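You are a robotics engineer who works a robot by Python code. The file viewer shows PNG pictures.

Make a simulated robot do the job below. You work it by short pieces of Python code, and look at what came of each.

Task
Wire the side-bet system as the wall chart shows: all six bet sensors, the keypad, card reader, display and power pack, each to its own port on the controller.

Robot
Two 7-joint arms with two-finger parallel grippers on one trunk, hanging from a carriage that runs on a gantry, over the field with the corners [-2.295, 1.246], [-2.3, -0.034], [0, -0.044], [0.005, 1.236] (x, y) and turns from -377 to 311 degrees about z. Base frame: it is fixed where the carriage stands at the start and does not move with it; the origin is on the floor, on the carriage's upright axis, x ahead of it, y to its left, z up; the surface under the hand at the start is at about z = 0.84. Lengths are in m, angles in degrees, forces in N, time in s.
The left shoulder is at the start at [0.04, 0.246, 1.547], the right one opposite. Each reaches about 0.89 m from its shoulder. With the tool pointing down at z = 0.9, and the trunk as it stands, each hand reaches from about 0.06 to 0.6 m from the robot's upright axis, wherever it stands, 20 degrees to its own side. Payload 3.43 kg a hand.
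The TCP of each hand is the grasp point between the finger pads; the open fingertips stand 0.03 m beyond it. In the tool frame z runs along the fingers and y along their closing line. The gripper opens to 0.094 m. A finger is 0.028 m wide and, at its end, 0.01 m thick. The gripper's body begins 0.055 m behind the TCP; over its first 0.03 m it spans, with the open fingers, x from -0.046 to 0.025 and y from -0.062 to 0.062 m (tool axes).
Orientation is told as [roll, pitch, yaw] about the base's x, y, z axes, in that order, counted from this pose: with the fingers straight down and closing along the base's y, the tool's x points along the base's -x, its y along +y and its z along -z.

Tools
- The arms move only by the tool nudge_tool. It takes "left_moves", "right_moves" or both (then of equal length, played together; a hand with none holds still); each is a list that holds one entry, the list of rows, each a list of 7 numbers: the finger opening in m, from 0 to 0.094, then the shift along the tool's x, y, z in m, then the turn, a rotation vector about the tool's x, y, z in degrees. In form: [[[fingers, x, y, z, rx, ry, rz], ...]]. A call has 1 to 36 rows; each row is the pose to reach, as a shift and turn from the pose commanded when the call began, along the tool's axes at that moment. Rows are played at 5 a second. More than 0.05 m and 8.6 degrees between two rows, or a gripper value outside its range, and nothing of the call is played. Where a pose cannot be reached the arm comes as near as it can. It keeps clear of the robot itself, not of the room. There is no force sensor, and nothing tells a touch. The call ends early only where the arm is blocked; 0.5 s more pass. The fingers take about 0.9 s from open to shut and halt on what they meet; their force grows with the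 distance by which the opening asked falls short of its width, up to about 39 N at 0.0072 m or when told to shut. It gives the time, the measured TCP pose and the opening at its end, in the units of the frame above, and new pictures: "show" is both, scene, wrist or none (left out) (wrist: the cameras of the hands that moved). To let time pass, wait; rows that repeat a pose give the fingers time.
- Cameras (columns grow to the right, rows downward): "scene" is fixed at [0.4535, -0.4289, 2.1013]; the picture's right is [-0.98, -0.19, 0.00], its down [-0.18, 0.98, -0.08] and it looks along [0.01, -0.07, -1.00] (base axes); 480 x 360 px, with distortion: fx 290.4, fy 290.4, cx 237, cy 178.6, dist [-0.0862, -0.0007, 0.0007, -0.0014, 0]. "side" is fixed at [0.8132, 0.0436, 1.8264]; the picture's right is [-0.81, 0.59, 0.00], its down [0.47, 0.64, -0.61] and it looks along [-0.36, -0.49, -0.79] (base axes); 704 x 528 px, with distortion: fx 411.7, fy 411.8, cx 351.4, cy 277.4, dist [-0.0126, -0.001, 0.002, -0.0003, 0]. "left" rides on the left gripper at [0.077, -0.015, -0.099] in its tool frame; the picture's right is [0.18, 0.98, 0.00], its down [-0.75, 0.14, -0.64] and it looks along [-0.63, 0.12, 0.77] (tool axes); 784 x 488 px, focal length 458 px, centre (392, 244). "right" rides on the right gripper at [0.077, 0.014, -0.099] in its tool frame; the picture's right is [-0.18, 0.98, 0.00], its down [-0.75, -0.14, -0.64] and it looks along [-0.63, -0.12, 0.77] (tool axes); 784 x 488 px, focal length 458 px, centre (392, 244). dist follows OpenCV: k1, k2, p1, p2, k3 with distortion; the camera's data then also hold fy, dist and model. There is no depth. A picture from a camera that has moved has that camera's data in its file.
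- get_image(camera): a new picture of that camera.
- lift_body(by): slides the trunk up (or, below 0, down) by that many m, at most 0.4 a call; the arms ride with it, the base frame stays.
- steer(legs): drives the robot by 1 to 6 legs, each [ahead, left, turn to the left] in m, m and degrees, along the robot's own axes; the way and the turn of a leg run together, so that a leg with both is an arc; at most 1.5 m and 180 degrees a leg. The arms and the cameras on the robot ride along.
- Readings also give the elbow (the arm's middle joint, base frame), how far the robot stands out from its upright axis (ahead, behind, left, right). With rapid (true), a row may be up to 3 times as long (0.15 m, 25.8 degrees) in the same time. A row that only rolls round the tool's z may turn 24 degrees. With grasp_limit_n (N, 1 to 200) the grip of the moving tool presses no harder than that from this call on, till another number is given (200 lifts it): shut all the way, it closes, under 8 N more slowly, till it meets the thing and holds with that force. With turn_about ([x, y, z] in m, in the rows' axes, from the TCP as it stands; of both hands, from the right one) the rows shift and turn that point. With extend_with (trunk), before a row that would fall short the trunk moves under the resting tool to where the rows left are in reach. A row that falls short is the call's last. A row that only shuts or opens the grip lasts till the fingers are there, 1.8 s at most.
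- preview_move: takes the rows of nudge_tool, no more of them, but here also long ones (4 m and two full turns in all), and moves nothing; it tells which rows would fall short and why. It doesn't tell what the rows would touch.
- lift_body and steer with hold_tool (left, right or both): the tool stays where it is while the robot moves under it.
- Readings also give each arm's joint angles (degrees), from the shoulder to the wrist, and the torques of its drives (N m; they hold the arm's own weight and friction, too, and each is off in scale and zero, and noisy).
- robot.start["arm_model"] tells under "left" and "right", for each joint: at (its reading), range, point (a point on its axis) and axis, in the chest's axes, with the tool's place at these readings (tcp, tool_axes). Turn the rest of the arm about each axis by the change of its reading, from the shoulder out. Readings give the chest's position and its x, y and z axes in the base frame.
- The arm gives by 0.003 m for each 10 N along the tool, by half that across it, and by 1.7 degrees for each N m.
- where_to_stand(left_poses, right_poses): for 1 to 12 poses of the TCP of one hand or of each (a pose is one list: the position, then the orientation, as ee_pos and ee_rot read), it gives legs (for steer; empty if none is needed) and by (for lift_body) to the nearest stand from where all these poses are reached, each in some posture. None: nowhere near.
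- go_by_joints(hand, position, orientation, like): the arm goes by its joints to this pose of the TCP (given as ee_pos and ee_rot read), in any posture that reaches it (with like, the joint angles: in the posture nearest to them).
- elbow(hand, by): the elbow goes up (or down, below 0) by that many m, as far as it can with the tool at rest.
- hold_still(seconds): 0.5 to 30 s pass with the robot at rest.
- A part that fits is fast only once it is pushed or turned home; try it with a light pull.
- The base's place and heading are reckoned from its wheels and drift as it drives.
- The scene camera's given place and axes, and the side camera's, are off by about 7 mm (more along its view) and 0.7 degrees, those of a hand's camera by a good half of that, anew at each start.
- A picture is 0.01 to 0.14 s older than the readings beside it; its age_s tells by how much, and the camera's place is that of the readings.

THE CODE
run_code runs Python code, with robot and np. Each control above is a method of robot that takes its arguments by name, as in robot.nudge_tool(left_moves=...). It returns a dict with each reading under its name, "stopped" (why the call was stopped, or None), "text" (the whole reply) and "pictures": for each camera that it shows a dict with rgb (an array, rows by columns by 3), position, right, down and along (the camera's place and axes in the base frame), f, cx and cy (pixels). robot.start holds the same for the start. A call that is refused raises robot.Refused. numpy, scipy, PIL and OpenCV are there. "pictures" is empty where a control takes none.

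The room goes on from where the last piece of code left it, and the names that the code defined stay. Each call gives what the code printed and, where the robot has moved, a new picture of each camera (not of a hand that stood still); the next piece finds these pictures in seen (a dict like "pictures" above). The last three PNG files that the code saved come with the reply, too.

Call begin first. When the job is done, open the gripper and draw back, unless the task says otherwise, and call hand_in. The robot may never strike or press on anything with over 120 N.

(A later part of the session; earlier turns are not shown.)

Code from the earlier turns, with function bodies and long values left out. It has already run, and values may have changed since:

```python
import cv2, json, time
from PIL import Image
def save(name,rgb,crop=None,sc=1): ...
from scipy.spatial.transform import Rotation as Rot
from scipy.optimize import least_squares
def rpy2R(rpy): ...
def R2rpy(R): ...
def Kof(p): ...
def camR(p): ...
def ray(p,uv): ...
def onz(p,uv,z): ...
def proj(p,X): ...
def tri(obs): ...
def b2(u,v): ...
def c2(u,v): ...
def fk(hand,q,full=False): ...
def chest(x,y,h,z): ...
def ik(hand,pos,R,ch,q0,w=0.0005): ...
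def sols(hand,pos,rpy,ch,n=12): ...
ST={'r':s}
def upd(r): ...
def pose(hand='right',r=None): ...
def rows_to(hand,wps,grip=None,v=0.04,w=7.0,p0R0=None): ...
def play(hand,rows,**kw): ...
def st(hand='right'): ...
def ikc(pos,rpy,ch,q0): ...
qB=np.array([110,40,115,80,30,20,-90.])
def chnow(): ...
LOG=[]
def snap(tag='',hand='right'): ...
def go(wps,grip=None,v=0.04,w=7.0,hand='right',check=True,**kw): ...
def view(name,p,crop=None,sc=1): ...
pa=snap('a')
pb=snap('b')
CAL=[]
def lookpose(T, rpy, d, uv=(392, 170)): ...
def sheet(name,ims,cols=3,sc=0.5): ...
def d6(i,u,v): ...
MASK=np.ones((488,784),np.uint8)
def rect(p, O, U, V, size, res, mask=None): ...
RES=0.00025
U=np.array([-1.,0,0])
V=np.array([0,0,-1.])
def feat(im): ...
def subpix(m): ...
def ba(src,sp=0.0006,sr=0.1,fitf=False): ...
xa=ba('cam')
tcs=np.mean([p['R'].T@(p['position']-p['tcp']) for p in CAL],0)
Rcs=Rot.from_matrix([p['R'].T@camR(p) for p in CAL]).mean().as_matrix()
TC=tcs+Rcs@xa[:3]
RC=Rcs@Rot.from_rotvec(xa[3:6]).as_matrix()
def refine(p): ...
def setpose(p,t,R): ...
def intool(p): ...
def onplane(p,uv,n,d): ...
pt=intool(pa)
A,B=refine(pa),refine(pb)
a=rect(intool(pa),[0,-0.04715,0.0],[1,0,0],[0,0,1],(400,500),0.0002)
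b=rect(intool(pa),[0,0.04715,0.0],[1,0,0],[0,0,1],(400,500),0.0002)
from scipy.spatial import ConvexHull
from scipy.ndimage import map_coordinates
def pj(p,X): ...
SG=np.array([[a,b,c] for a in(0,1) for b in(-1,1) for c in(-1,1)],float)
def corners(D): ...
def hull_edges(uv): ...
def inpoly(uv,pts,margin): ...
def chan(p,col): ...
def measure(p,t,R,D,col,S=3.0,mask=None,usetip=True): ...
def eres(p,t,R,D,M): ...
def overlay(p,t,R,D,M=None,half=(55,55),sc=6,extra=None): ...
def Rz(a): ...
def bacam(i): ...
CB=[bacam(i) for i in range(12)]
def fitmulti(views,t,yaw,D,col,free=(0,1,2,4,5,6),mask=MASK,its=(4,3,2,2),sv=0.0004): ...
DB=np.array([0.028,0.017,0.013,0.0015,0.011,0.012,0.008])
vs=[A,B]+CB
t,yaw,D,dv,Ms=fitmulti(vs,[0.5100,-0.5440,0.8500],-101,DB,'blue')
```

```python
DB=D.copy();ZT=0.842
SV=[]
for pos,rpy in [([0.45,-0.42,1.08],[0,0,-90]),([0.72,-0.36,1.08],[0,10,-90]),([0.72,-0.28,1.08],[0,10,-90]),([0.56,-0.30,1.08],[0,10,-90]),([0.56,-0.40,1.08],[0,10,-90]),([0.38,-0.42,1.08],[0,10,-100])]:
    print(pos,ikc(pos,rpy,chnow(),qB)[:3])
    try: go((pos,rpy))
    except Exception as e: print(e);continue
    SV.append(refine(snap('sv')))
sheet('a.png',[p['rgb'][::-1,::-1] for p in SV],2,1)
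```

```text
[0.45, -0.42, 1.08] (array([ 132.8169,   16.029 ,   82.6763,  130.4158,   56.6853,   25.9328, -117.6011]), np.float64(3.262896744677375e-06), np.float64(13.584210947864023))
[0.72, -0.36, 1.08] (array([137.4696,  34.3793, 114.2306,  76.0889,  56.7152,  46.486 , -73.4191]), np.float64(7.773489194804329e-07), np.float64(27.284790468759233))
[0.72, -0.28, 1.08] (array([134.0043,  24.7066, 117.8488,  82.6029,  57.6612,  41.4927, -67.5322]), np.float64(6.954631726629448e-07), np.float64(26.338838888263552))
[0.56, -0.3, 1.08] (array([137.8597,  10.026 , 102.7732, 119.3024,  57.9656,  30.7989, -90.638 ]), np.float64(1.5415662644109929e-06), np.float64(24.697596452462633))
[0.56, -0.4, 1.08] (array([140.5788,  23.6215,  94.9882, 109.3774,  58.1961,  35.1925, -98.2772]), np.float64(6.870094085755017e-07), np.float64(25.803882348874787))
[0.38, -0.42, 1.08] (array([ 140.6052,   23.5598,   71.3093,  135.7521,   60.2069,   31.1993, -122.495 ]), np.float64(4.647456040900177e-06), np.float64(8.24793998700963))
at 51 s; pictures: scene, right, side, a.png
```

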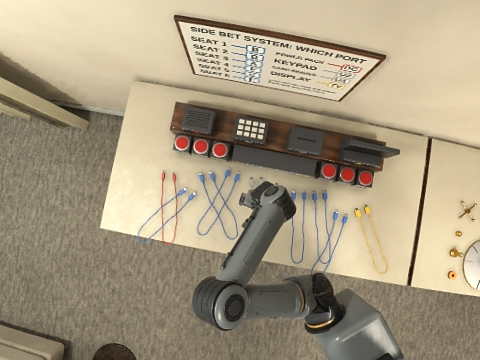

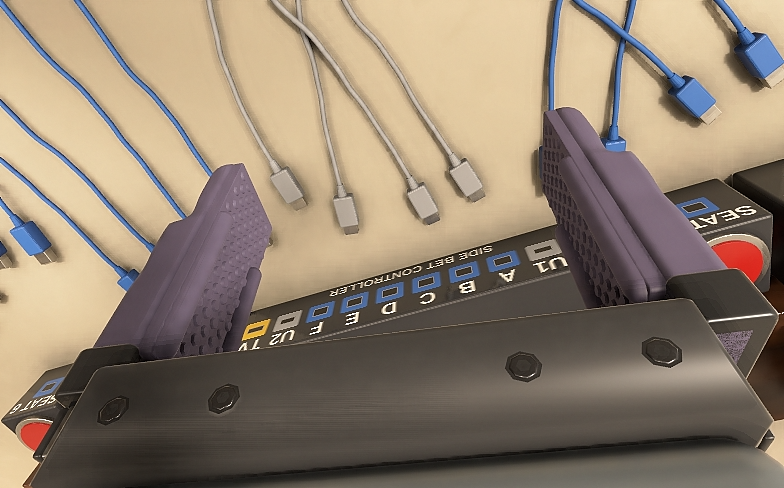

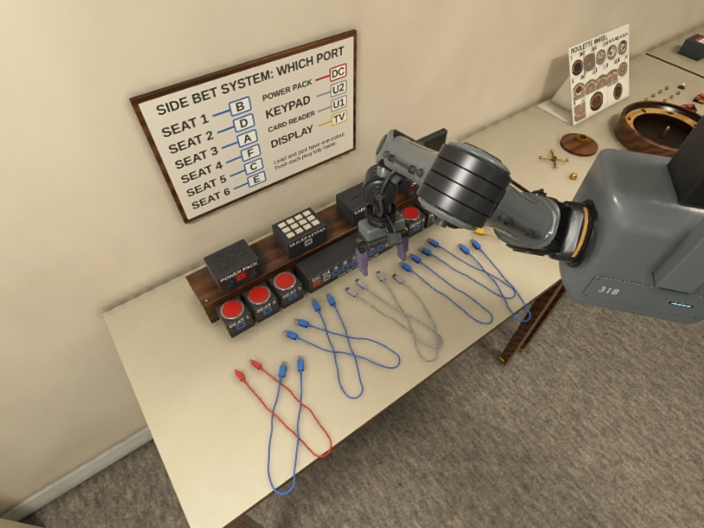

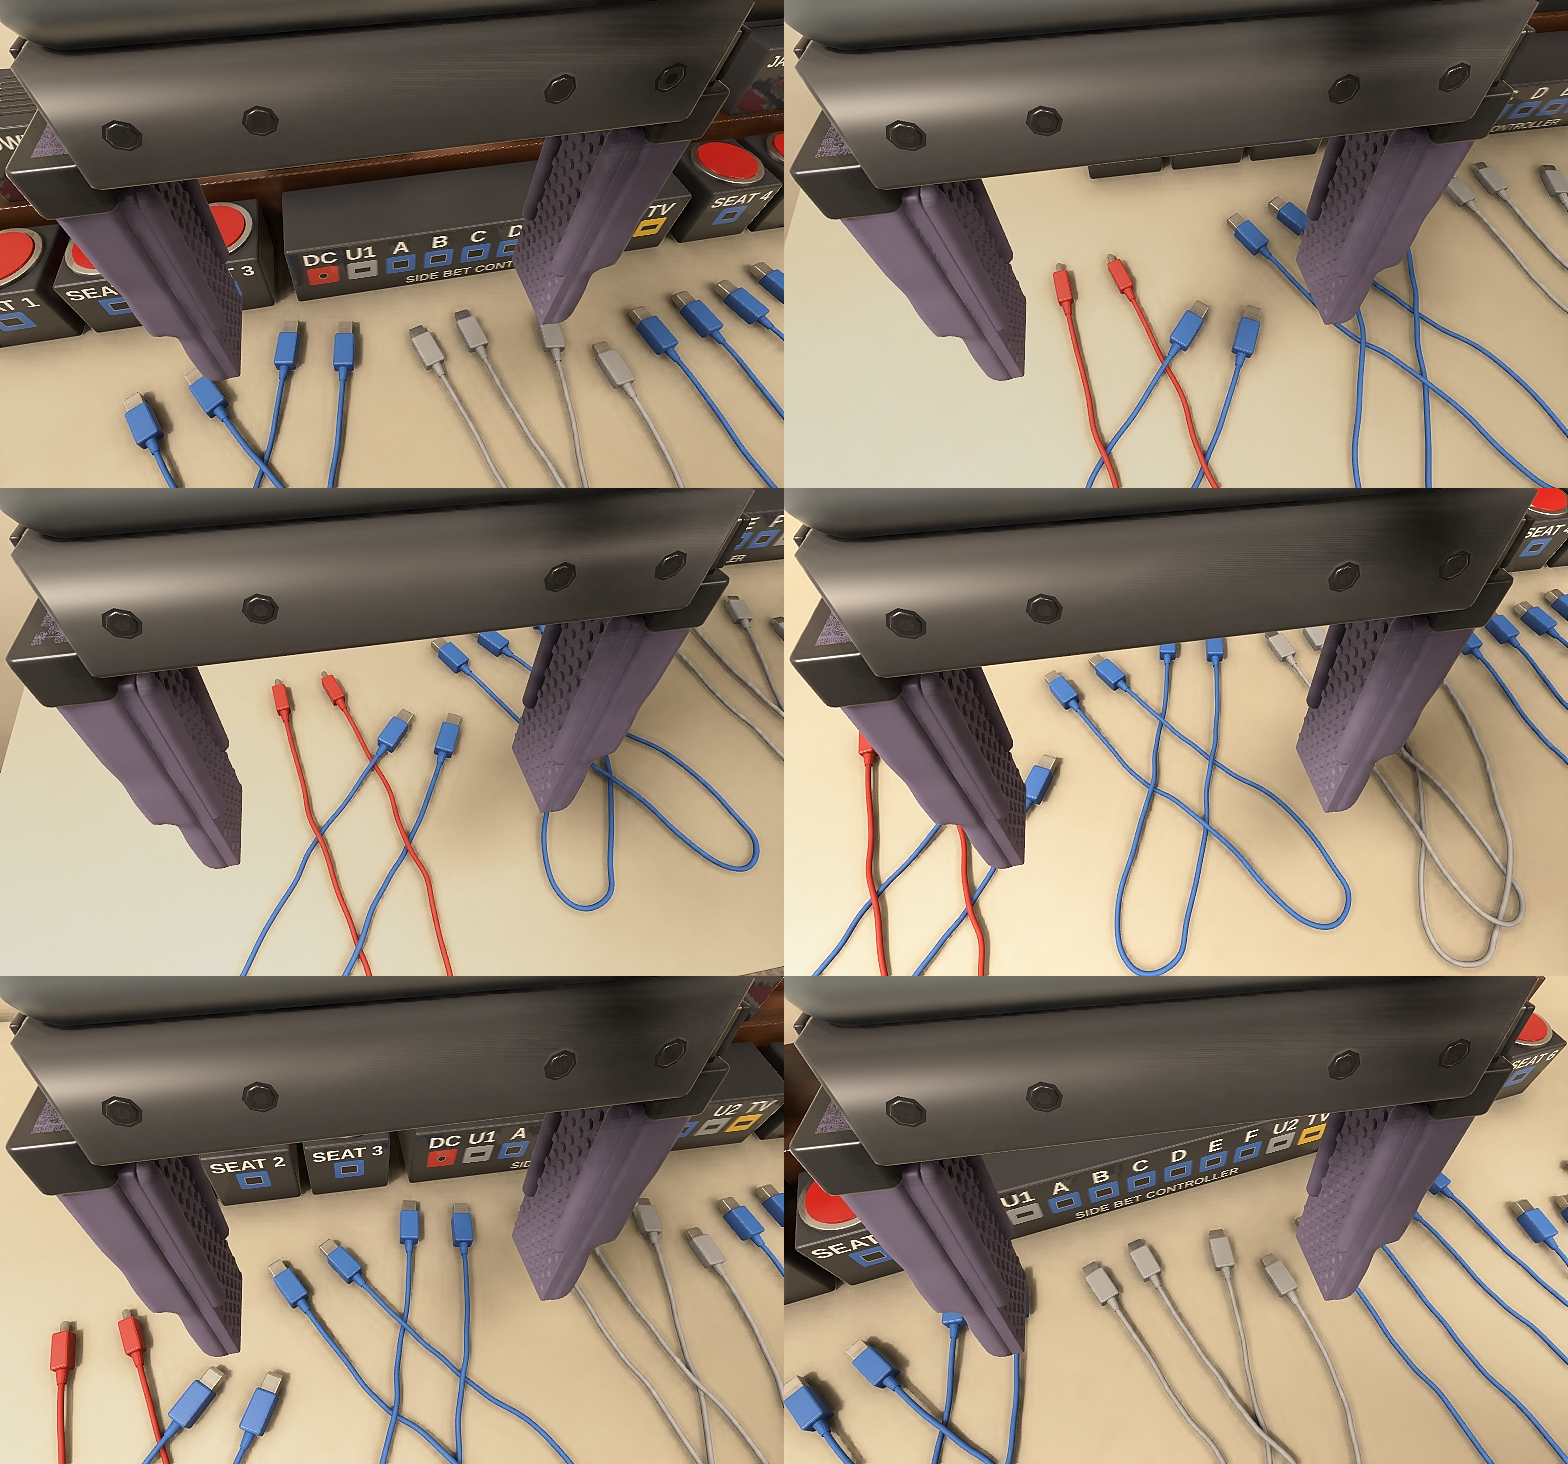

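```python
def topmap(views,cx=0.5,cy=-0.42,size=(1500,800),res=0.0006,z=0.846,grid=True):
    acc=np.zeros((size[1],size[0],3),np.uint8);best=np.full((size[1],size[0]),-1.0)
    for p in views:
        im,m=rect(p,[cx,cy,z],[-1,0,0],[0,1,0],size,res,p.get('mask',MASK))
        uu,vv=np.meshgrid(cx-(np.arange(size[0])-size[0]/2)*res,cy+(np.arange(size[1])-size[1]/2)*res)
        dd=np.sqrt((uu-p['position'][0])**2+(vv-p['position'][1])**2+(z-p['position'][2])**2)
        fr=(np.stack([uu,vv,uu*0+z],-1)-p['position'])@p['along']>0
        sc_=np.where((m>0)&fr,1/dd,-1);k=sc_>best;acc[k]=im[k];best[k]=sc_[k]
    if grid:
        for x in np.arange(-0.3,1.1,0.05):
            u=int(round((cx-x)/res+(size[0]-1)/2));cv2.line(acc,(u,0),(u,12),(255,255,255),1);cv2.putText(acc,'%.2f'%x,(u-16,26),0,0.45,(0,255,0),1)
        for y in np.arange(-0.8,0,0.05):
            v=int(round((y-cy)/res+(size[1]-1)/2));cv2.line(acc,(0,v),(12,v),(255,255,255),1);cv2.putText(acc,'%.2f'%y,(14,v+4),0,0.45,(0,255,0),1)
    return acc
Image.fromarray(topmap(SV,cx=0.47,cy=-0.39,size=(1500,800))).save('a.png')
```

```text
at 51 s; pictures: a.png
```

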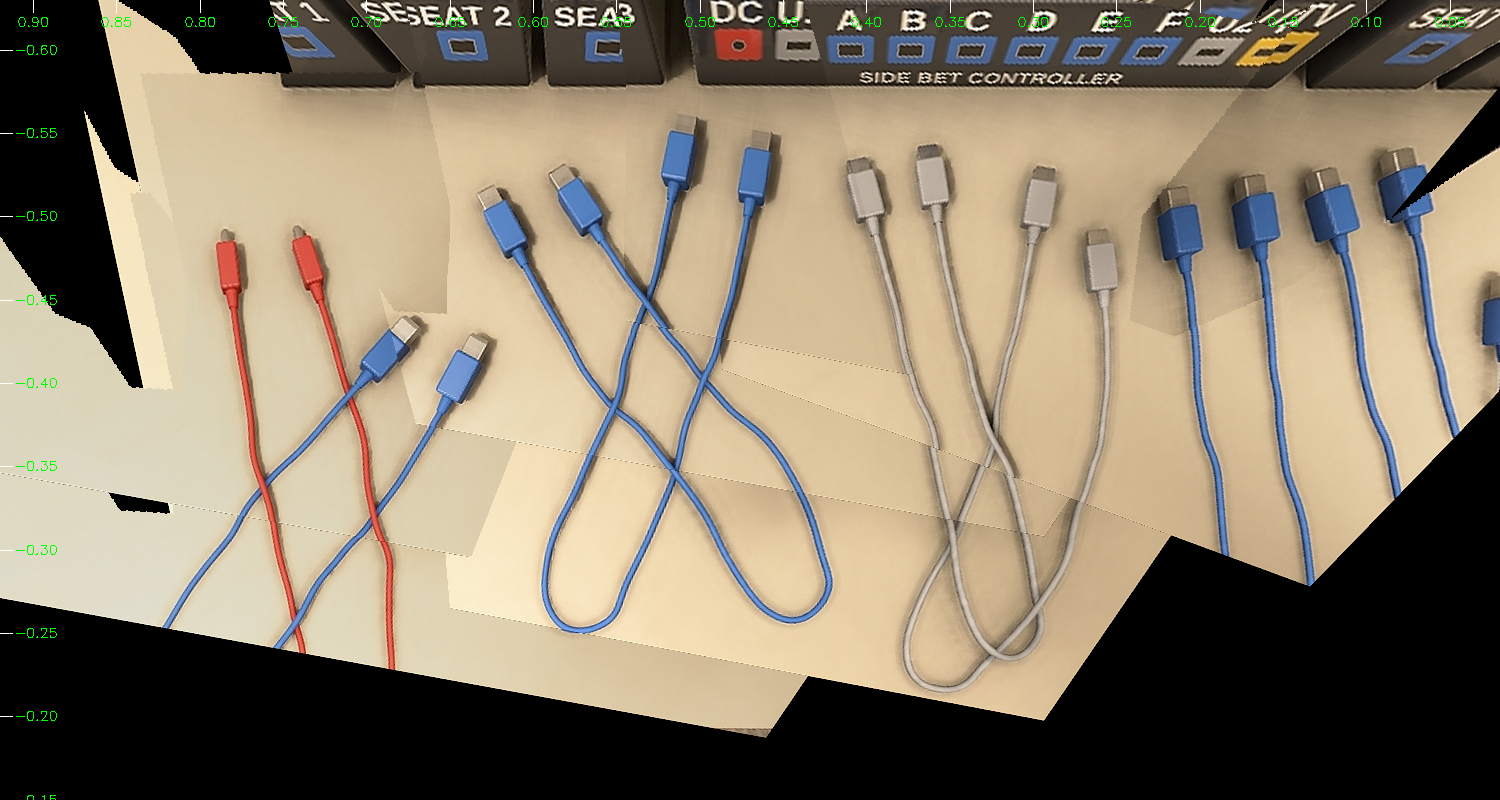

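```python
XS=xa[7+72:].reshape(-1,3)
A_=np.c_[np.ones(len(XS)),XS[:,0]-0.475,XS[:,2]-0.877];co=np.linalg.lstsq(A_,XS[:,1],rcond=None)[0];print(co,np.degrees(co[1:]),np.std(A_@co-XS[:,1]))
YL=-0.58
# base -> panel frame
FR={'R':Rz(-np.degrees(co[1])),'t':None};FR['t']=np.array([0.475,YL,0.877])-FR['R']@np.array([0.475,co[0],0.877])
def toP(p): return setpose(p,FR['R']@p['tcp']+FR['t'],FR['R']@p['R'])
CP=[toP(p) for p in CB]
class Map:
    def __init__(s,y,x0,x1,z0,z1):
        s.y=y;s.size=(int(round((x1-x0)/RES)),int(round((z1-z0)/RES)));s.O=np.array([(x0+x1)/2,y,(z0+z1)/2]);s.views=[]
    def X(s,u,v): return s.O+np.multiply.outer(np.array(u)-(s.size[0]-1)/2,U)*RES+np.multiply.outer(np.array(v)-(s.size[1]-1)/2,V)*RES
    def uv(s,X): X=np.array(X)-s.O;return X@U/RES+(s.size[0]-1)/2,X@V/RES+(s.size[1]-1)/2
    def build(s):
        acc=np.zeros((s.size[1],s.size[0],3));ws=np.zeros(acc.shape[:2])
        Xg=s.X(*np.meshgrid(np.arange(s.size[0]),np.arange(s.size[1])))
        for p in s.views:
            im,m=rect(p,s.O,U,V,s.size,RES,p.get('mask',MASK));d=Xg-p['position'];dist=np.linalg.norm(d,axis=2)
            w=(np.abs(d[...,1])/dist**3)**3*(d@p['along']>0)*cv2.erode(m,np.ones((9,9),np.uint8))
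            acc+=im*w[...,None];ws+=w
        s.im=(acc/np.maximum(ws,1e-9)[...,None]).astype(np.uint8);s.ok=(ws>0).astype(np.uint8);s.F=feat(s.im);s.ws=ws
ML=Map(YL,-0.12,0.78,0.840,0.912);ML.views=list(CP);ML.build()
Image.fromarray(np.vstack([ML.im[:,500:1600],ML.im[:,1500:2600]])).save('a.png')
```

```text
[-0.5806 -0.0055 -0.    ] [-0.3179 -0.0002] 8.595096892035113e-05
at 51 s; pictures: a.png
```

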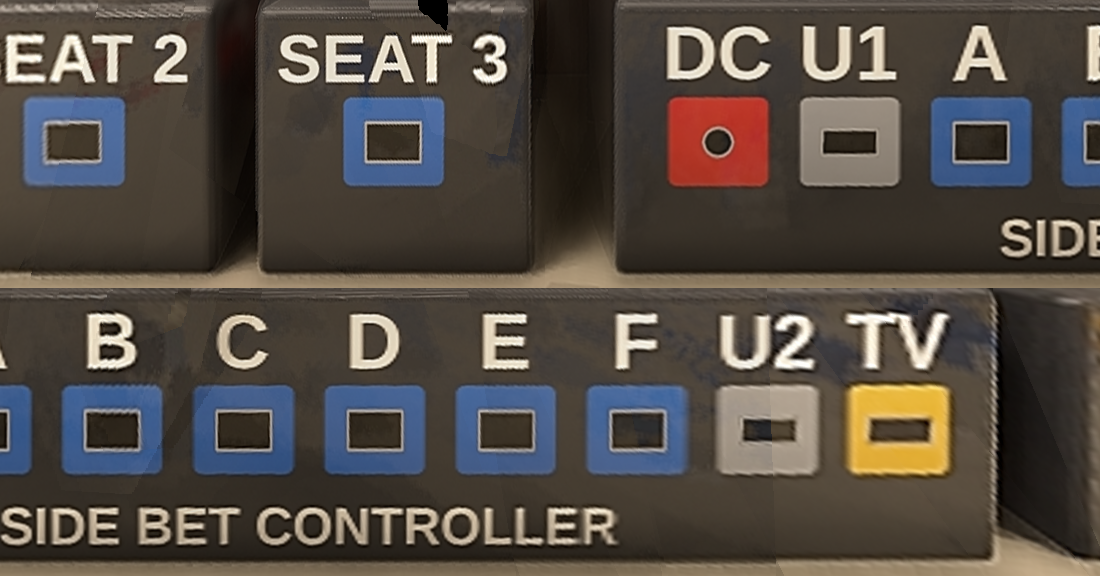

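```python
def mapfeats(M,hw=22):
    g=M.F;ok=cv2.erode(M.ok,np.ones((2*hw+9,2*hw+9),np.uint8),borderValue=0)
    if hasattr(M,'zone'): ok=ok*M.zone
    ev=cv2.cornerMinEigenVal(g,31,3)
    pts=[];ev=ev*ok;th=ev.max()*0.06
    while len(pts)<600:
        _,mx,_,(x,y)=cv2.minMaxLoc(ev)
        if mx<th: break
        pts.append((x,y));cv2.circle(ev,(x,y),20,0,-1)
    M.pts=np.array(pts);M.hw=hw
def match(M,p,S,mask):
    hw=M.hw;Xs=M.X(M.pts[:,0],M.pts[:,1]);uv,z=pj(p,Xs);d=Xs-p['position'];dist=np.linalg.norm(d,axis=1)
    k=(z>0.05)&(uv[:,0]>5)&(uv[:,0]<779)&(uv[:,1]>5)&(uv[:,1]<483)&(np.abs(d[:,1])/dist**2>1.3)
    out=[];n=2*(hw+S)+1
    for (x,y),X,q in zip(M.pts[k],Xs[k],uv[k]):
        if not mask[int(q[1]),int(q[0])]: continue
        im,m=rect(p,X,U,V,(n,n),RES,mask)
        z_=subpix(cv2.matchTemplate(feat(im),M.F[y-hw:y+hw+1,x-hw:x+hw+1],cv2.TM_CCOEFF_NORMED))
        if z_ is None or z_[2]<0.87: continue
        ix,iy=int(z_[0]),int(z_[1])
        if m[iy:iy+2*hw+1,ix:ix+2*hw+1].mean()<0.97: continue
        Xw=X+(z_[0]-S)*RES*U+(z_[1]-S)*RES*V
        out.append((*X,*pj(p,Xw)[0][0],z_[0]-S,z_[1]-S))
    return np.array(out).reshape(-1,7)
def solve(p,Mt,sp,sr,syaw=None):
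    syaw=syaw or sr;R=p['R'];t=p['tcp']
    def cam(x): return setpose(p,t+x[:3],Rot.from_rotvec(x[3:]).as_matrix()@R)
    def f(x): return np.r_[((pj(cam(x),Mt[:,:3])[0]-Mt[:,3:5])/0.15).ravel(),x[:3]/sp,x[3:]/np.radians([sr,sr,syaw])]
    r=least_squares(f,np.zeros(6),loss='soft_l1',x_scale=0.001)
    return cam(r.x),r
MAPS=[ML]
def loc(p,S=14,sp=0.003,sr=0.15,syaw=None,maps=None,verbose=True,mask=None):
    mask=p.get('mask',MASK) if mask is None else mask;maps=maps or MAPS
    Mt=np.vstack([match(M,p,S,mask) for M in maps])
    if len(Mt)<4:
        if verbose: print('loc: too few',len(Mt))
        return None
    dd=np.linalg.norm(Mt[:,None,5:]-Mt[None,:,5:],axis=2);tol=max(4,S*0.3);c=np.argmax((dd<tol).sum(1));Mt=Mt[dd[c]<tol*1.5]
    q,r=solve(p,Mt,sp,sr,syaw)
    Mt=np.vstack([match(M,q,5,mask) for M in maps])
    if len(Mt)<4:
        if verbose: print('loc: too few',len(Mt))
        return None
    for it in range(2):
        q,r=solve(p,Mt,sp,sr,syaw);e=np.linalg.norm(r.fun[:-6].reshape(-1,2),axis=1)*0.15
        if it==0 and (e<max(0.45,2.5*np.median(e))).sum()>=4: Mt=Mt[e<max(0.45,2.5*np.median(e))]
    sd=np.sqrt(np.diag(np.linalg.inv(r.jac.T@r.jac)))
    if verbose: print('loc n',len(Mt),'med px %.2f'%np.median(e),'d mm',np.round(r.x[:3]*1e3,2),'deg',np.round(np.degrees(r.x[3:]),2),'sd mm',np.round(sd[:3]*1e3,2))
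    q['Mt']=Mt;q['sd']=sd;return q
def zone(M,boxes):
    M.zone=np.zeros(M.size[::-1],np.uint8)
    for xa_,xb_,za,zb in boxes:
        u0,v0=M.uv([xb_,M.y,zb]);u1,v1=M.uv([xa_,M.y,za]);M.zone[max(int(v0),0):int(v1),max(int(u0),0):int(u1)]=1
zone(ML,[(0.162,0.492,0.850,0.905)]+[(x-0.027,x+0.027,0.862,0.904) for x in(0.5565,0.6365,0.7165,0.0985,0.0185,-0.0615)])
mapfeats(ML);print(len(ML.pts))
t0=time.time()
for p in CAL[:4]+[pa]+[LOG[0]]: q=loc(toP(refine(p)))
print(time.time()-t0)
```

```text
417
loc n 170 med px 0.06 d mm [ 0.61  0.03 -0.64] deg [-0.03 -0.01  0.06] sd mm [0.02 0.04 0.03]
loc n 158 med px 0.05 d mm [ 0.51 -0.62 -0.32] deg [0.03 0.02 0.02] sd mm [0.02 0.03 0.04]
loc n 120 med px 0.05 d mm [-0.38  0.2  -0.16] deg [ 0.    0.03 -0.03] sd mm [0.04 0.05 0.06]
loc n 132 med px 0.09 d mm [0.38 0.6  0.37] deg [-0.12 -0.07  0.03] sd mm [0.04 0.07 0.05]
loc n 111 med px 0.06 d mm [-0.81 -0.84  0.66] deg [-0.06  0.03 -0.01] sd mm [0.02 0.06 0.06]
loc n 142 med px 0.06 d mm [ 0.29 -0.05  0.75] deg [ 0.05 -0.02  0.08] sd mm [0.06 0.13 0.18]
5.319966077804565
at 51 s; pictures: none, as the robot has not moved
```

```python
CUR={'pose':None}
def poseP():
    if CUR['pose'] is not None and CUR['clock']==ST['r']['clock']: return CUR['pose']
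    t,R=pose('right');return FR['R']@t+FR['t'],FR['R']@R
def setcur(q): CUR['pose']=(q['tcp'],q['R']);CUR['clock']=ST['r']['clock']
def goP(wps,grip=None,v=0.04,w=7.0,check=True,tail=0,**kw):
    if not isinstance(wps,list): wps=[wps]
    rows=rows_to('right',wps,grip,v,w,p0R0=poseP());rows+=[rows[-1]]*tail
    assert len(rows)<=36,len(rows)
    if check:
        t=robot.preview_move(right_moves=[rows])['text']
        if 'every row is in reach' not in t: raise RuntimeError(t)
    r=play('right',rows,**kw)
    if 'out of reach' in r['text'] or 'block' in r['text']: print(r['text'])
    return r
def shot(tag=''):
    q=toP(refine(snap(tag)));setcur(q);return q
def lookP(T,rpy,d,uv=(392,170)):
    R=rpy2R(rpy);v=np.array([(uv[0]-392)/458.4,(uv[1]-244)/458.4,1]);v/=np.linalg.norm(v)
    return np.array(T)-R@(TC+RC@v*d)
EX=[]
goP(([0.46,-0.45,1.03],[0,-20,-90]))
for T,rpy,d,uv in [([0.45,-0.62,0.92],[0,-30,-90],0.30,(392,150)),([0.56,-0.58,0.88],[0,-25,-90],0.22,(392,150)),([0.60,-0.58,0.88],[0,-25,-90],0.24,(392,110)),([0.64,-0.58,0.88],[0,-25,-90],0.22,(392,150)),([0.68,-0.58,0.88],[0,-25,-90],0.24,(392,110)),([0.715,-0.58,0.88],[0,-25,-90],0.22,(392,150)),([0.67,-0.62,0.92],[0,-30,-90],0.28,(392,150)),([0.66,-0.62,0.92],[0,-15,-80],0.28,(392,150))]:
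    pos=lookP(T,rpy,d,uv);print(pos)
    try: goP((pos,rpy))
    except Exception as e: print(e);continue
    EX.append(shot('ex'))
sheet('a.png',[p['rgb'][::-1,::-1] for p in EX],3,0.65)
```

```text
[ 0.4629 -0.4844  1.0284]
[ 0.566  -0.5181  0.952 ]
[ 0.6044 -0.5143  0.9791]
[ 0.646  -0.5181  0.952 ]
[ 0.6844 -0.5143  0.9791]
[ 0.721  -0.5181  0.952 ]
[ 0.6812 -0.5013  1.0179]
[ 0.6555 -0.5301  1.0452]
at 60 s; pictures: scene, right, side, a.png
```

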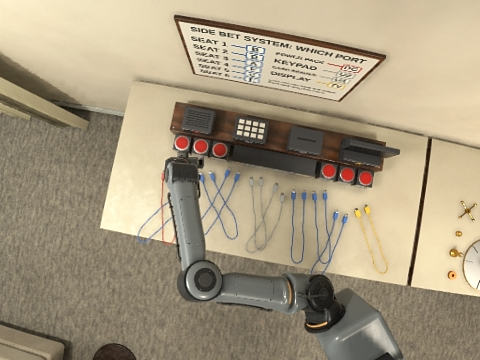

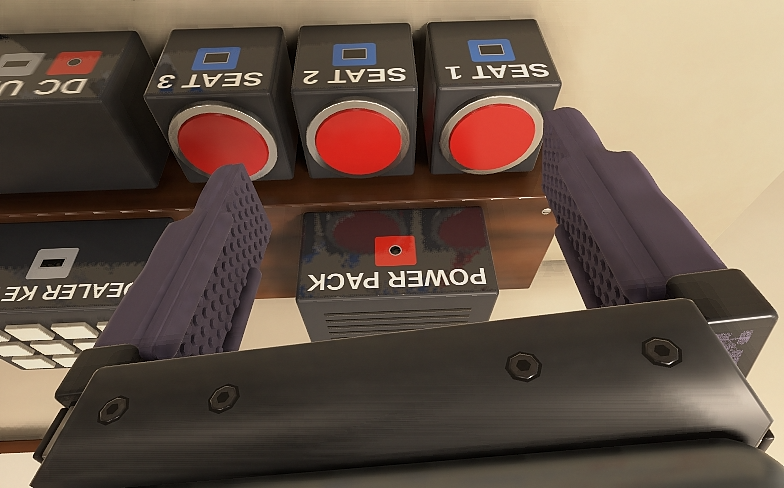

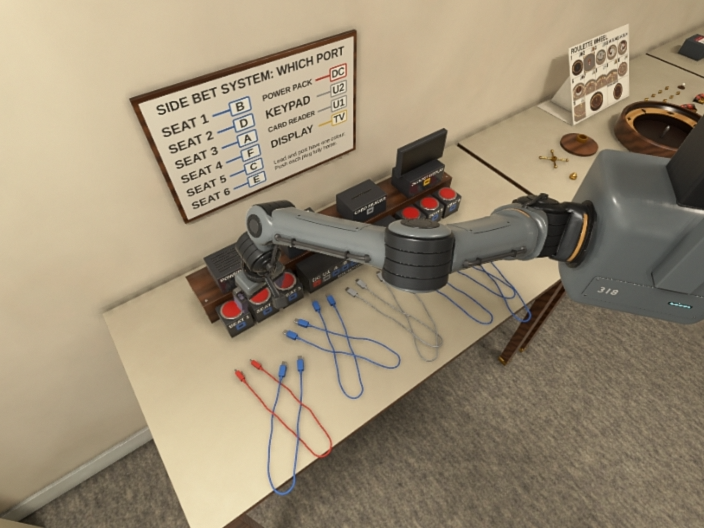

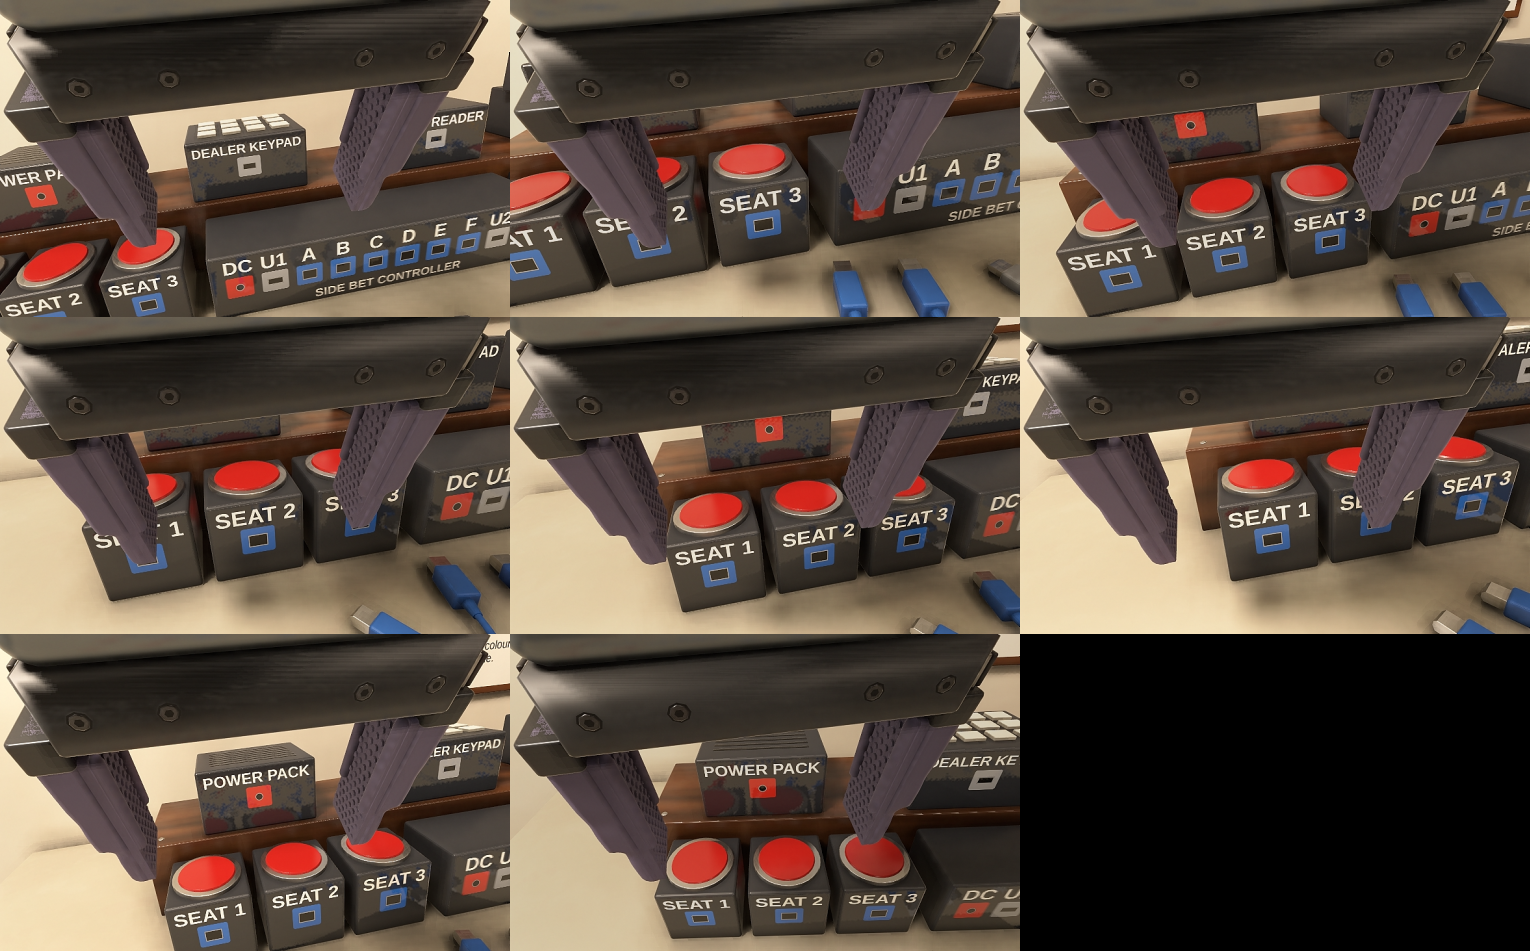

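```python
CZ=(0.162,0.492,0.850,0.905)
def sz(x): return (x-0.027,x+0.027,0.862,0.904)
zone(ML,[CZ,sz(0.5565)]);mapfeats(ML)
EL=[None]*8
for i in(0,1,2,3): EL[i]=loc(EX[i],sp=0.002,sr=0.1)
ML.views=CP+[EL[i] for i in range(4)];ML.build();zone(ML,[CZ,sz(0.5565),sz(0.6365)]);mapfeats(ML)
for i in(4,5,6,7): EL[i]=loc(EX[i],sp=0.002,sr=0.1)
ML.views=CP+EL;ML.build();zone(ML,[CZ,sz(0.5565),sz(0.6365),sz(0.7165)]);mapfeats(ML)
def sweep(views,x,z,ys,size=(400,170)):
    out=[]
    for y in ys:
        I=[rect(p,[x,y,z],U,V,size,RES,p.get('mask',MASK)) for p in views];F=[feat(i[0]) for i in I];F=[f-cv2.GaussianBlur(f,(0,0),8) for f in F];num=0;den=0
        for a in range(len(I)):
            for b in range(a):
                m=cv2.erode(I[a][1]&I[b][1],np.ones((15,15),np.uint8))>0
                if m.sum()>3000: num+=m.sum()*np.corrcoef(F[a][m],F[b][m])[0,1];den+=m.sum()
        out.append(num/max(den,1))
    return np.array(out)
for nm,x,z,ys,size in [('pp',0.675,0.966,np.arange(-0.69,-0.65,0.001),(400,150)),('kp',0.445,0.966,np.arange(-0.69,-0.65,0.001),(400,150)),('s1',0.7165,0.885,np.arange(-0.584,-0.576,0.00025),(230,160)),('s2',0.6365,0.885,np.arange(-0.584,-0.576,0.00025),(230,160)),('s3',0.5565,0.885,np.arange(-0.584,-0.576,0.00025),(230,160))]:
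    o=sweep(EL,x,z,ys,size);k=np.argmax(o);print(nm,ys[k],o[max(k-2,0):k+3])
```

```text
loc n 263 med px 0.07 d mm [-0.71 -0.6  -0.32] deg [-0.03  0.04 -0.11] sd mm [0.03 0.07 0.05]
loc n 108 med px 0.09 d mm [0.02 0.48 0.17] deg [ 0.01 -0.03 -0.  ] sd mm [0.04 0.08 0.07]
loc n 108 med px 0.07 d mm [-0.4   0.86 -0.1 ] deg [-0.04 -0.01  0.  ] sd mm [0.03 0.1  0.1 ]
loc n 36 med px 0.05 d mm [-0.7   0.09  1.32] deg [-0.17  0.01  0.02] sd mm [0.19 0.37 0.23]
loc n 100 med px 0.07 d mm [-0.84  1.05  0.85] deg [-0.27  0.01  0.06] sd mm [0.04 0.16 0.11]
loc n 40 med px 0.05 d mm [-0.41  0.76  0.49] deg [-0.14  0.05  0.01] sd mm [0.07 0.27 0.21]
loc n 119 med px 0.06 d mm [-0.68 -0.14 -0.18] deg [-0.11 -0.05 -0.02] sd mm [0.05 0.16 0.12]
loc n 116 med px 0.08 d mm [-1.25  0.49  0.11] deg [-0.39 -0.07  0.05] sd mm [0.08 0.18 0.1 ]
pp -0.6599999999999999 [0.6321 0.8055 0.8908 0.8032 0.6185]
kp -0.6589999999999999 [0.4922 0.8108 0.8297 0.5118 0.2237]
s1 -0.5800000000000004 [0.9473 0.9737 0.9784 0.9613 0.9247]
s2 -0.5800000000000004 [0.949  0.9775 0.9825 0.9641 0.9257]
s3 -0.5800000000000004 [0.9175 0.9635 0.9792 0.9624 0.9168]
at 60 s; pictures: none, as the robot has not moved
```

```python
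YU=-0.6597
MU=Map(YU,-0.10,0.76,0.930,1.000);MU.views=[EL[i] for i in(0,2,4,6,7)];MU.build()
def portc(M,x,z,show=False):
    # centre of the coloured plate, by symmetric edges
    for it in range(2):
        u,v=M.uv([x,M.y,z]);F=M.F;res=[]
        for ax,half,span in((0,50,30),(1,44,36)):
            e=[]
            for sg in(-1,1):
                ss=np.arange(-12,12.01,0.25);tt=np.arange(-span,span+1,2.)
                a=sg*(half+ss)[:,None]+0*tt;b=tt+0*ss[:,None]
                pr=map_coordinates(F,[v+(b if ax==0 else a),u+(a if ax==0 else b)],order=1).mean(1);g=pr[:-8]-pr[8:];g=np.clip(g-0.5*g.max(),0,None)
                e.append(sg*(half+g@ss[4:-4]/g.sum()))
            res.append(e)
        X=M.X(u+np.mean(res[0]),v+np.mean(res[1]));x,z=X[0],X[2]
    return X,np.diff(res,axis=1).ravel()*RES*1e3
PORT={}
for i,n in enumerate('DC U1 A B C D E F U2 TV'.split()): PORT[n],w_=portc(ML,0.4756-0.0328*i,0.8765);print(n,PORT[n],w_)
for n,x in(('S3',0.5565),('S2',0.6365),('S1',0.7165)): PORT[n],w_=portc(ML,x,0.8765);print(n,PORT[n],w_)
def fmask(op,grow=0.0015):
    m=np.ones((488,784),np.uint8);p=intool(pa)
    cv2.fillPoly(m,[np.array([(0,488),(25,488),(60,400),(92,362),(700,292),(784,420),(784,488)])],0)
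    for sg in(-1,1):
        for xx,y0_,y1_,z0,z1 in((0.0145,0,0.009,0.0,0.029),(0.0145,0,0.012,-0.005,0.016),(0.0155,-0.0005,0.018,-0.045,0.002),(0.018,0,0.026,-0.056,-0.036)):
            B_=np.array([[a*(xx+grow),sg*(op/2+b),c] for a in(-1,1) for b in(y0_-grow*0.3,y1_+grow) for c in(z0,z1+grow)])
            cv2.fillConvexPoly(m,cv2.convexHull(pj(p,B_)[0].astype(np.int32)),0)
    return m
im=pa['rgb'].copy();cs,_=cv2.findContours(fmask(0.0943),cv2.RETR_LIST,cv2.CHAIN_APPROX_NONE);cv2.drawContours(im,cs,-1,(0,255,0),1);save('b.png',im,sc=1.5)
Image.fromarray(np.vstack([ML.im[:,100:1500],MU.im[:,100:1500]])).save('a.png')
```

```text
DC [ 0.4754 -0.58    0.8766] [24.9716 22.1647]
U1 [ 0.4425 -0.58    0.8766] [24.8968 22.1588]
A [ 0.4097 -0.58    0.8766] [24.9082 22.0706]
B [ 0.377  -0.58    0.8766] [24.8547 22.0961]
C [ 0.3441 -0.58    0.8765] [24.9031 22.0236]
D [ 0.3113 -0.58    0.8765] [24.8799 22.0357]
E [ 0.2785 -0.58    0.8765] [24.7443 22.0134]
F [ 0.2458 -0.58    0.8765] [24.7439 22.0143]
U2 [ 0.2131 -0.58    0.8765] [25.2941 22.1386]
TV [ 0.1803 -0.58    0.8766] [25.0295 22.1301]
S3 [ 0.5566 -0.58    0.8766] [24.981  21.9982]
S2 [ 0.6365 -0.58    0.8766] [25.0284 22.0027]
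S1 [ 0.7165 -0.58    0.8766] [25.048 22.018]
at 60 s; pictures: b.png, a.png
```

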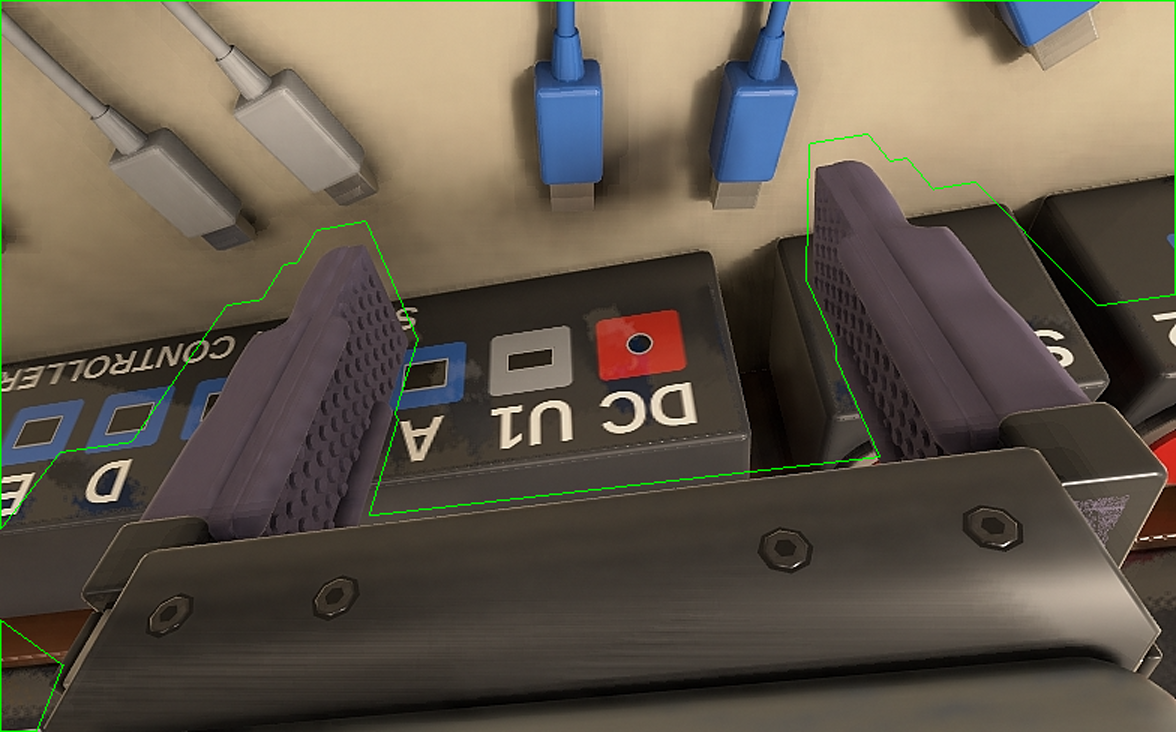

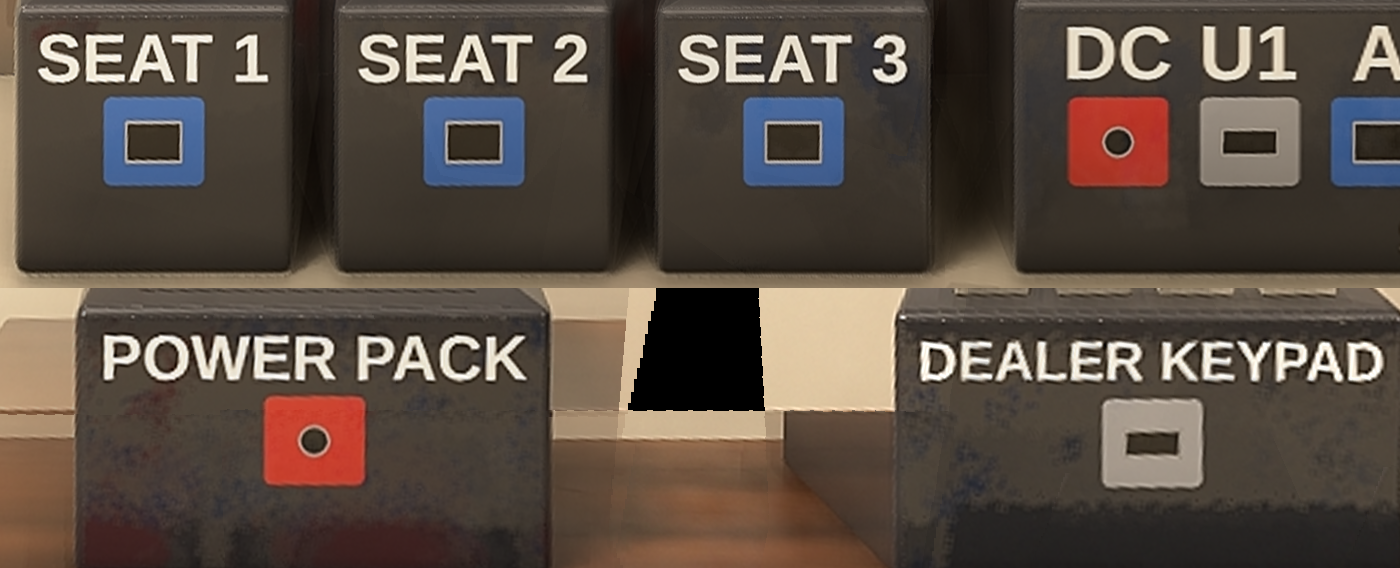

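```python
for n,x in(('PP',0.6765),('KP',0.4465)): PORT[n],w_=portc(MU,x,0.9615);print(n,PORT[n],w_)
def fmask(op,grow=0.001):
    m=np.ones((488,784),np.uint8);p=intool(pa)
    cv2.fillPoly(m,[np.array([(0,488),(25,488),(60,400),(92,362),(700,292),(784,420),(784,488)])],0)
    for sg in(-1,1):
        for parts in([(0.0135,0,0.028),(0.0135,0,-0.045),(0.010,0.007,0.028),(0.012,0.011,0.012),(0.012,0.011,-0.045)],[(0.0145,-0.0005,0.003),(0.0145,-0.0005,-0.045),(0.009,0.016,0.003),(0.011,0.017,-0.045)],[(0.015,0,-0.038),(0.015,0.022,-0.038),(0.015,0,-0.056),(0.015,0.022,-0.056)]):
            B_=np.array([[a*(xx+grow),sg*(op/2+(b+grow if b>0 else b-0.4*grow)),c+grow] for a in(-1,1) for xx,b,c in parts])
            cv2.fillConvexPoly(m,cv2.convexHull(np.round(pj(p,B_)[0]).astype(np.int32)),0)
    return m
def shot(tag=''):
    q=toP(refine(snap(tag)));q['mask']=fmask(q['open']);setcur(q);return q
def shotloc(tag='',**kw):
    q=shot(tag);l=loc(q,**kw)
    if l is not None: setcur(l);l['located']=True;return l
    return q
DIM={'blue':DB}
def coarse(p,t,yaw,D,col,dy=16,S=22):
    C=chan(p,col);best=None
    for a in np.arange(-dy,dy+1,4):
        uv,z=pj(p,t+corners(D)[:8]@Rz(yaw+a).T);c=np.round(uv.mean(0)).astype(int);n=70
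        m=np.zeros((2*n+1,2*n+1),np.uint8);cv2.fillConvexPoly(m,cv2.convexHull(np.round(uv-c+n).astype(np.int32)),1)
        k=lambda r:cv2.getStructuringElement(cv2.MORPH_ELLIPSE,(2*r+1,2*r+1))
        rp=int(round(D[3]*458/z.mean()));m=cv2.dilate(m,k(rp));inn=m-cv2.erode(m,k(5));ring=cv2.dilate(m,k(5))-m
        T=(inn/inn.sum()-ring/ring.sum()).astype(np.float32)
        Wd=cv2.getRectSubPix(C,(2*(n+S)+1,)*2,(float(c[0]),float(c[1])))
        _,mx,_,(x,y)=cv2.minMaxLoc(cv2.matchTemplate(Wd,T,cv2.TM_CCORR))
        if best is None or mx>best[0]: best=(mx,yaw+a,pj(p,t)[0][0]+[x-S,y-S])
    return onz(p,best[2],t[2]),best[1]
def fit(p,t,R,D,col,sp,sr,its=(4,3,2,2),mask=None,verbose=True,usetip=True):
    # priors sp (m), sr (deg) along the plug's own axes
    mask=p['mask'] if mask is None else mask;x=np.zeros(6);sp=np.array(sp,float);sr=np.radians(sr)
    un=lambda x:(t+R@x[:3],R@Rot.from_rotvec(x[3:]).as_matrix())
    for S in its:
        M=measure(p,*un(x),D,col,S,mask,usetip)
        if len(M)<10: print('fit: few edges',len(M));return (*un(x),M)
        r=least_squares(lambda x:np.r_[eres(p,*un(x),D,M)/0.4,x[:3]/sp,x[3:]/sr],x,loss='cauchy',x_scale=[1e-3]*3+[0.02]*3);x=r.x
    if verbose: print('fit n',len(M),'mad %.2f'%(np.median(np.abs(r.fun[:-6]))*0.4),'d mm',np.round(x[:3]*1e3,2),'deg',np.round(np.degrees(x[3:]),1))
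    return (*un(x),M)
def yawof(R): return np.degrees(np.arctan2(R[1,0],R[0,0]))
TILT=10.;ZTIP=0.0275;ZT=0.8425
def grasp_pose(t,yaw,clear=0.0015,back=0.0045,tilt=None):
    # t: centre of the body's front face; the pads' front corner ends `back` behind it
    tilt=TILT if tilt is None else tilt
    R=rpy2R([0,-tilt,yaw]);a=Rz(yaw)[:,0]
    fc=R@np.array([-0.0135,0,ZTIP]);rc=R@np.array([0.0135,0,ZTIP])
    pos=np.array(t)-a*(back+fc@a);pos[2]=ZT+clear-rc[2];return pos,R
def see_plug(xy,yaw,col,up=0.035,op=0.05):
    D=DIM[col];t=np.array([*xy,ZT+D[2]/2]);pos,R=grasp_pose(t,yaw);cur=poseP()[0];hp=pos+[0,0,up]
    wps=[(hp,R)]
    if np.linalg.norm((cur-hp)[:2])>0.03:
        zz=max(hp[2]+0.02,0.955,min(cur[2],1.0));wps=[([*cur[:2],max(zz,cur[2])],None),([*hp[:2],zz],R),(hp,R)]
    goP(wps,grip=op);upd(robot.hold_still(seconds=0.5));p=shotloc('see',sp=0.002,sr=0.15)
    return p,t
p,t=see_plug((0.624,-0.504),-64,'blue')
t,yaw=coarse(p,t,-64,DB,'blue');print(t,yaw)
t,R,M=fit(p,t,Rz(yaw),DB,'blue',[0.003,0.003,0.002],[1,1,5]);print(t,yawof(R))
save('a.png',overlay(p,t,R,DB,M,half=(90,70)))
```

```text
PP [ 0.6756 -0.6597  0.9622] [28.7064 21.7023]
KP [ 0.4469 -0.6597  0.9612] [25.0503 22.0013]
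loc n 11 med px 0.09 d mm [-0.51  1.11  1.14] deg [-0.07  0.06 -0.03] sd mm [0.25 0.15 0.28]
[ 0.6211 -0.5027  0.8493] -64
fit n 145 mad 0.11 d mm [ 1.98  0.37 -1.97] deg [-0.3 -0.2  2. ]
[ 0.6223 -0.5043  0.8473] -61.96863381989879
at 63 s; pictures: scene, right, side, a.png
```

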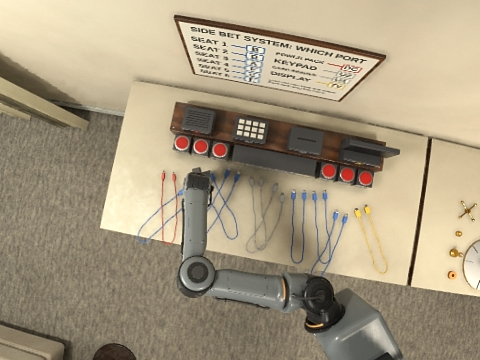

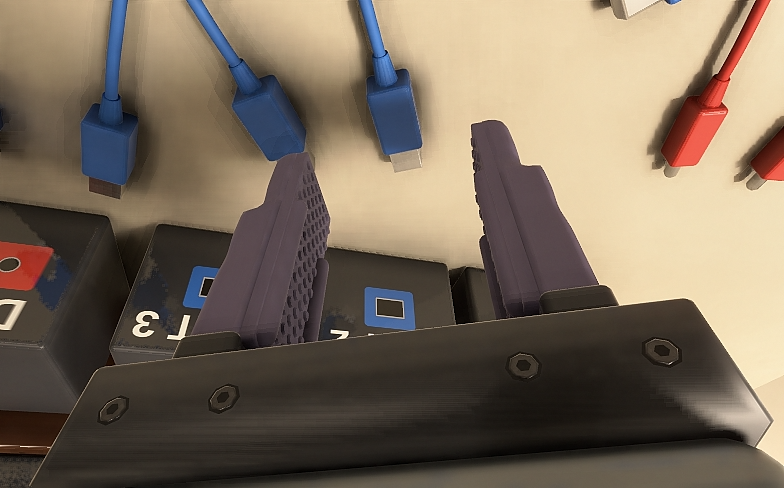

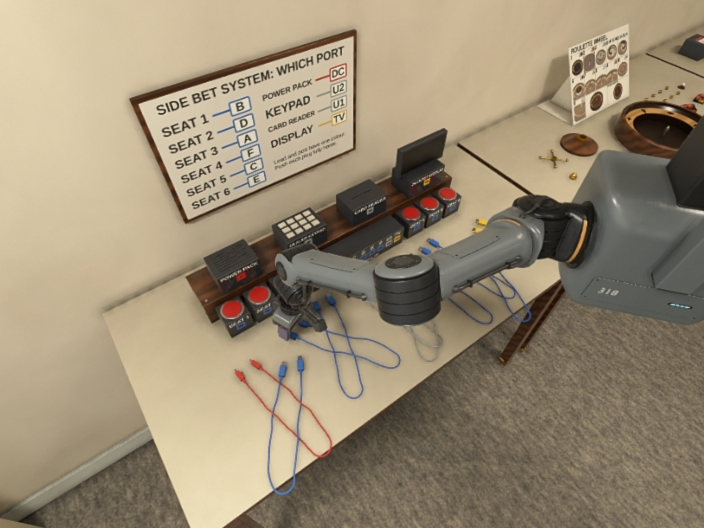

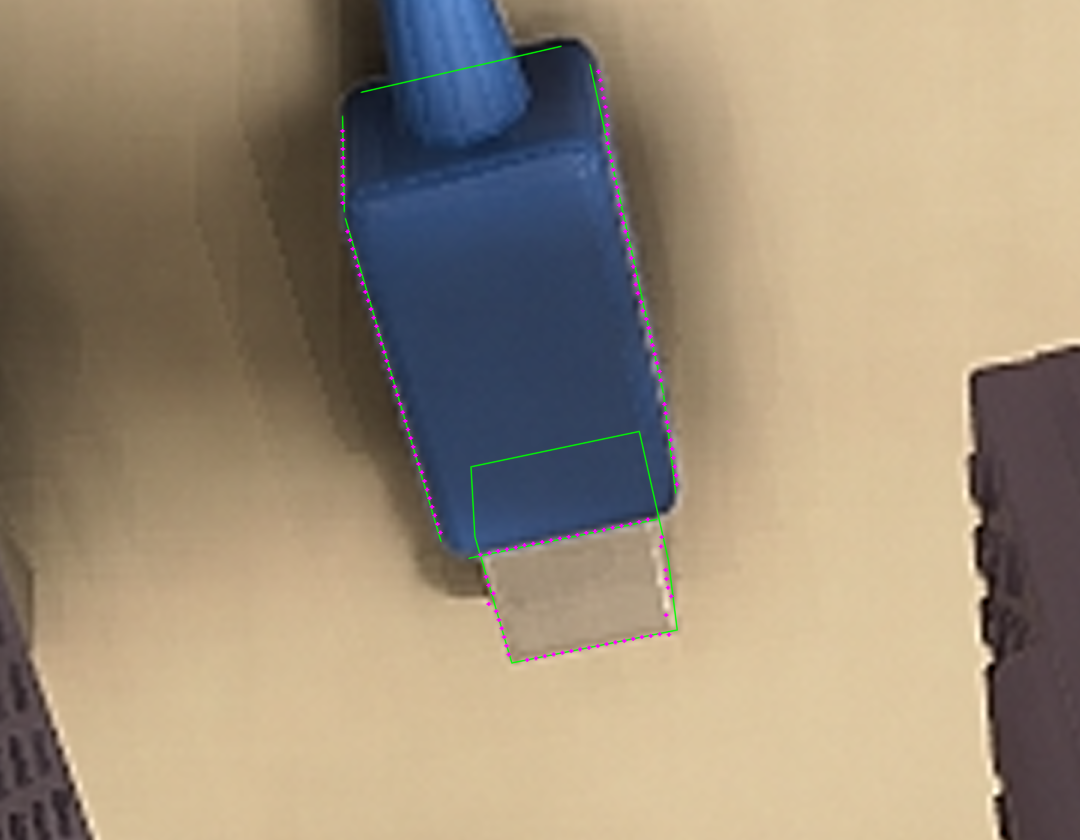

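```python
ZC={'blue':0.849}
def table_fit(p,t,yaw,col,docoarse=True,sp=0.003,verbose=True):
    D=DIM[col];t=np.array([t[0],t[1],ZC[col]])
    if docoarse: t,yaw=coarse(p,t,yaw,D,col)
    t,R,M=fit(p,t,Rz(yaw),D,col,[sp,sp,0.00002],[0.05,0.05,5],verbose=verbose);return t,yawof(R),M
t,yaw,M=table_fit(p,t,-62,'blue');print(t,yaw)
pos,Rg=grasp_pose(t,yaw);print(pos)
goP([(pos+[0,0,0.02],Rg)],grip=0.034,tail=2)
goP([(pos,Rg)],v=0.007) if False else None
p1=shotloc('pre');t1,yaw1,M=table_fit(p1,t,yaw,'blue',False);print(t1,yaw1,p1['tcp']-pos)
pos,Rg=grasp_pose(t1,yaw1)
goP([(pos,Rg)],v=0.007);upd(robot.hold_still(seconds=0.5))
p2=shotloc('down');t2,yaw2,M=table_fit(p2,t1,yaw1,'blue',False);print(t2,yaw2,p2['tcp']-pos,R2rpy(p2['R']))
save('a.png',overlay(p2,t2,Rz(yaw2),DB,M,half=(90,70)))
```

```text
fit n 147 mad 0.21 d mm [ 0.04 -0.09 -0.  ] deg [-0.   0.  -0.2]
[ 0.6218 -0.503   0.849 ] -62.223180668269855
[ 0.6113 -0.483   0.8734]
loc: too few 1
fit n 146 mad 0.21 d mm [ 2.75  0.54 -3.39] deg [-0.  -0.   0.4]
[ 0.6236 -0.5051  0.8456] -61.809682446824795 [ 0.0009 -0.0002  0.0185]
loc: too few 0
fit n 155 mad 0.28 d mm [-0.45  0.27 -1.39] deg [-2.2 -0.  -0.2]
[ 0.6236 -0.5046  0.8476] -62.03171101555125 [-0.0001  0.0005  0.0015] [ -0.1758 -10.185  -61.7382]
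at 65 s; pictures: scene, right, side, a.png
```

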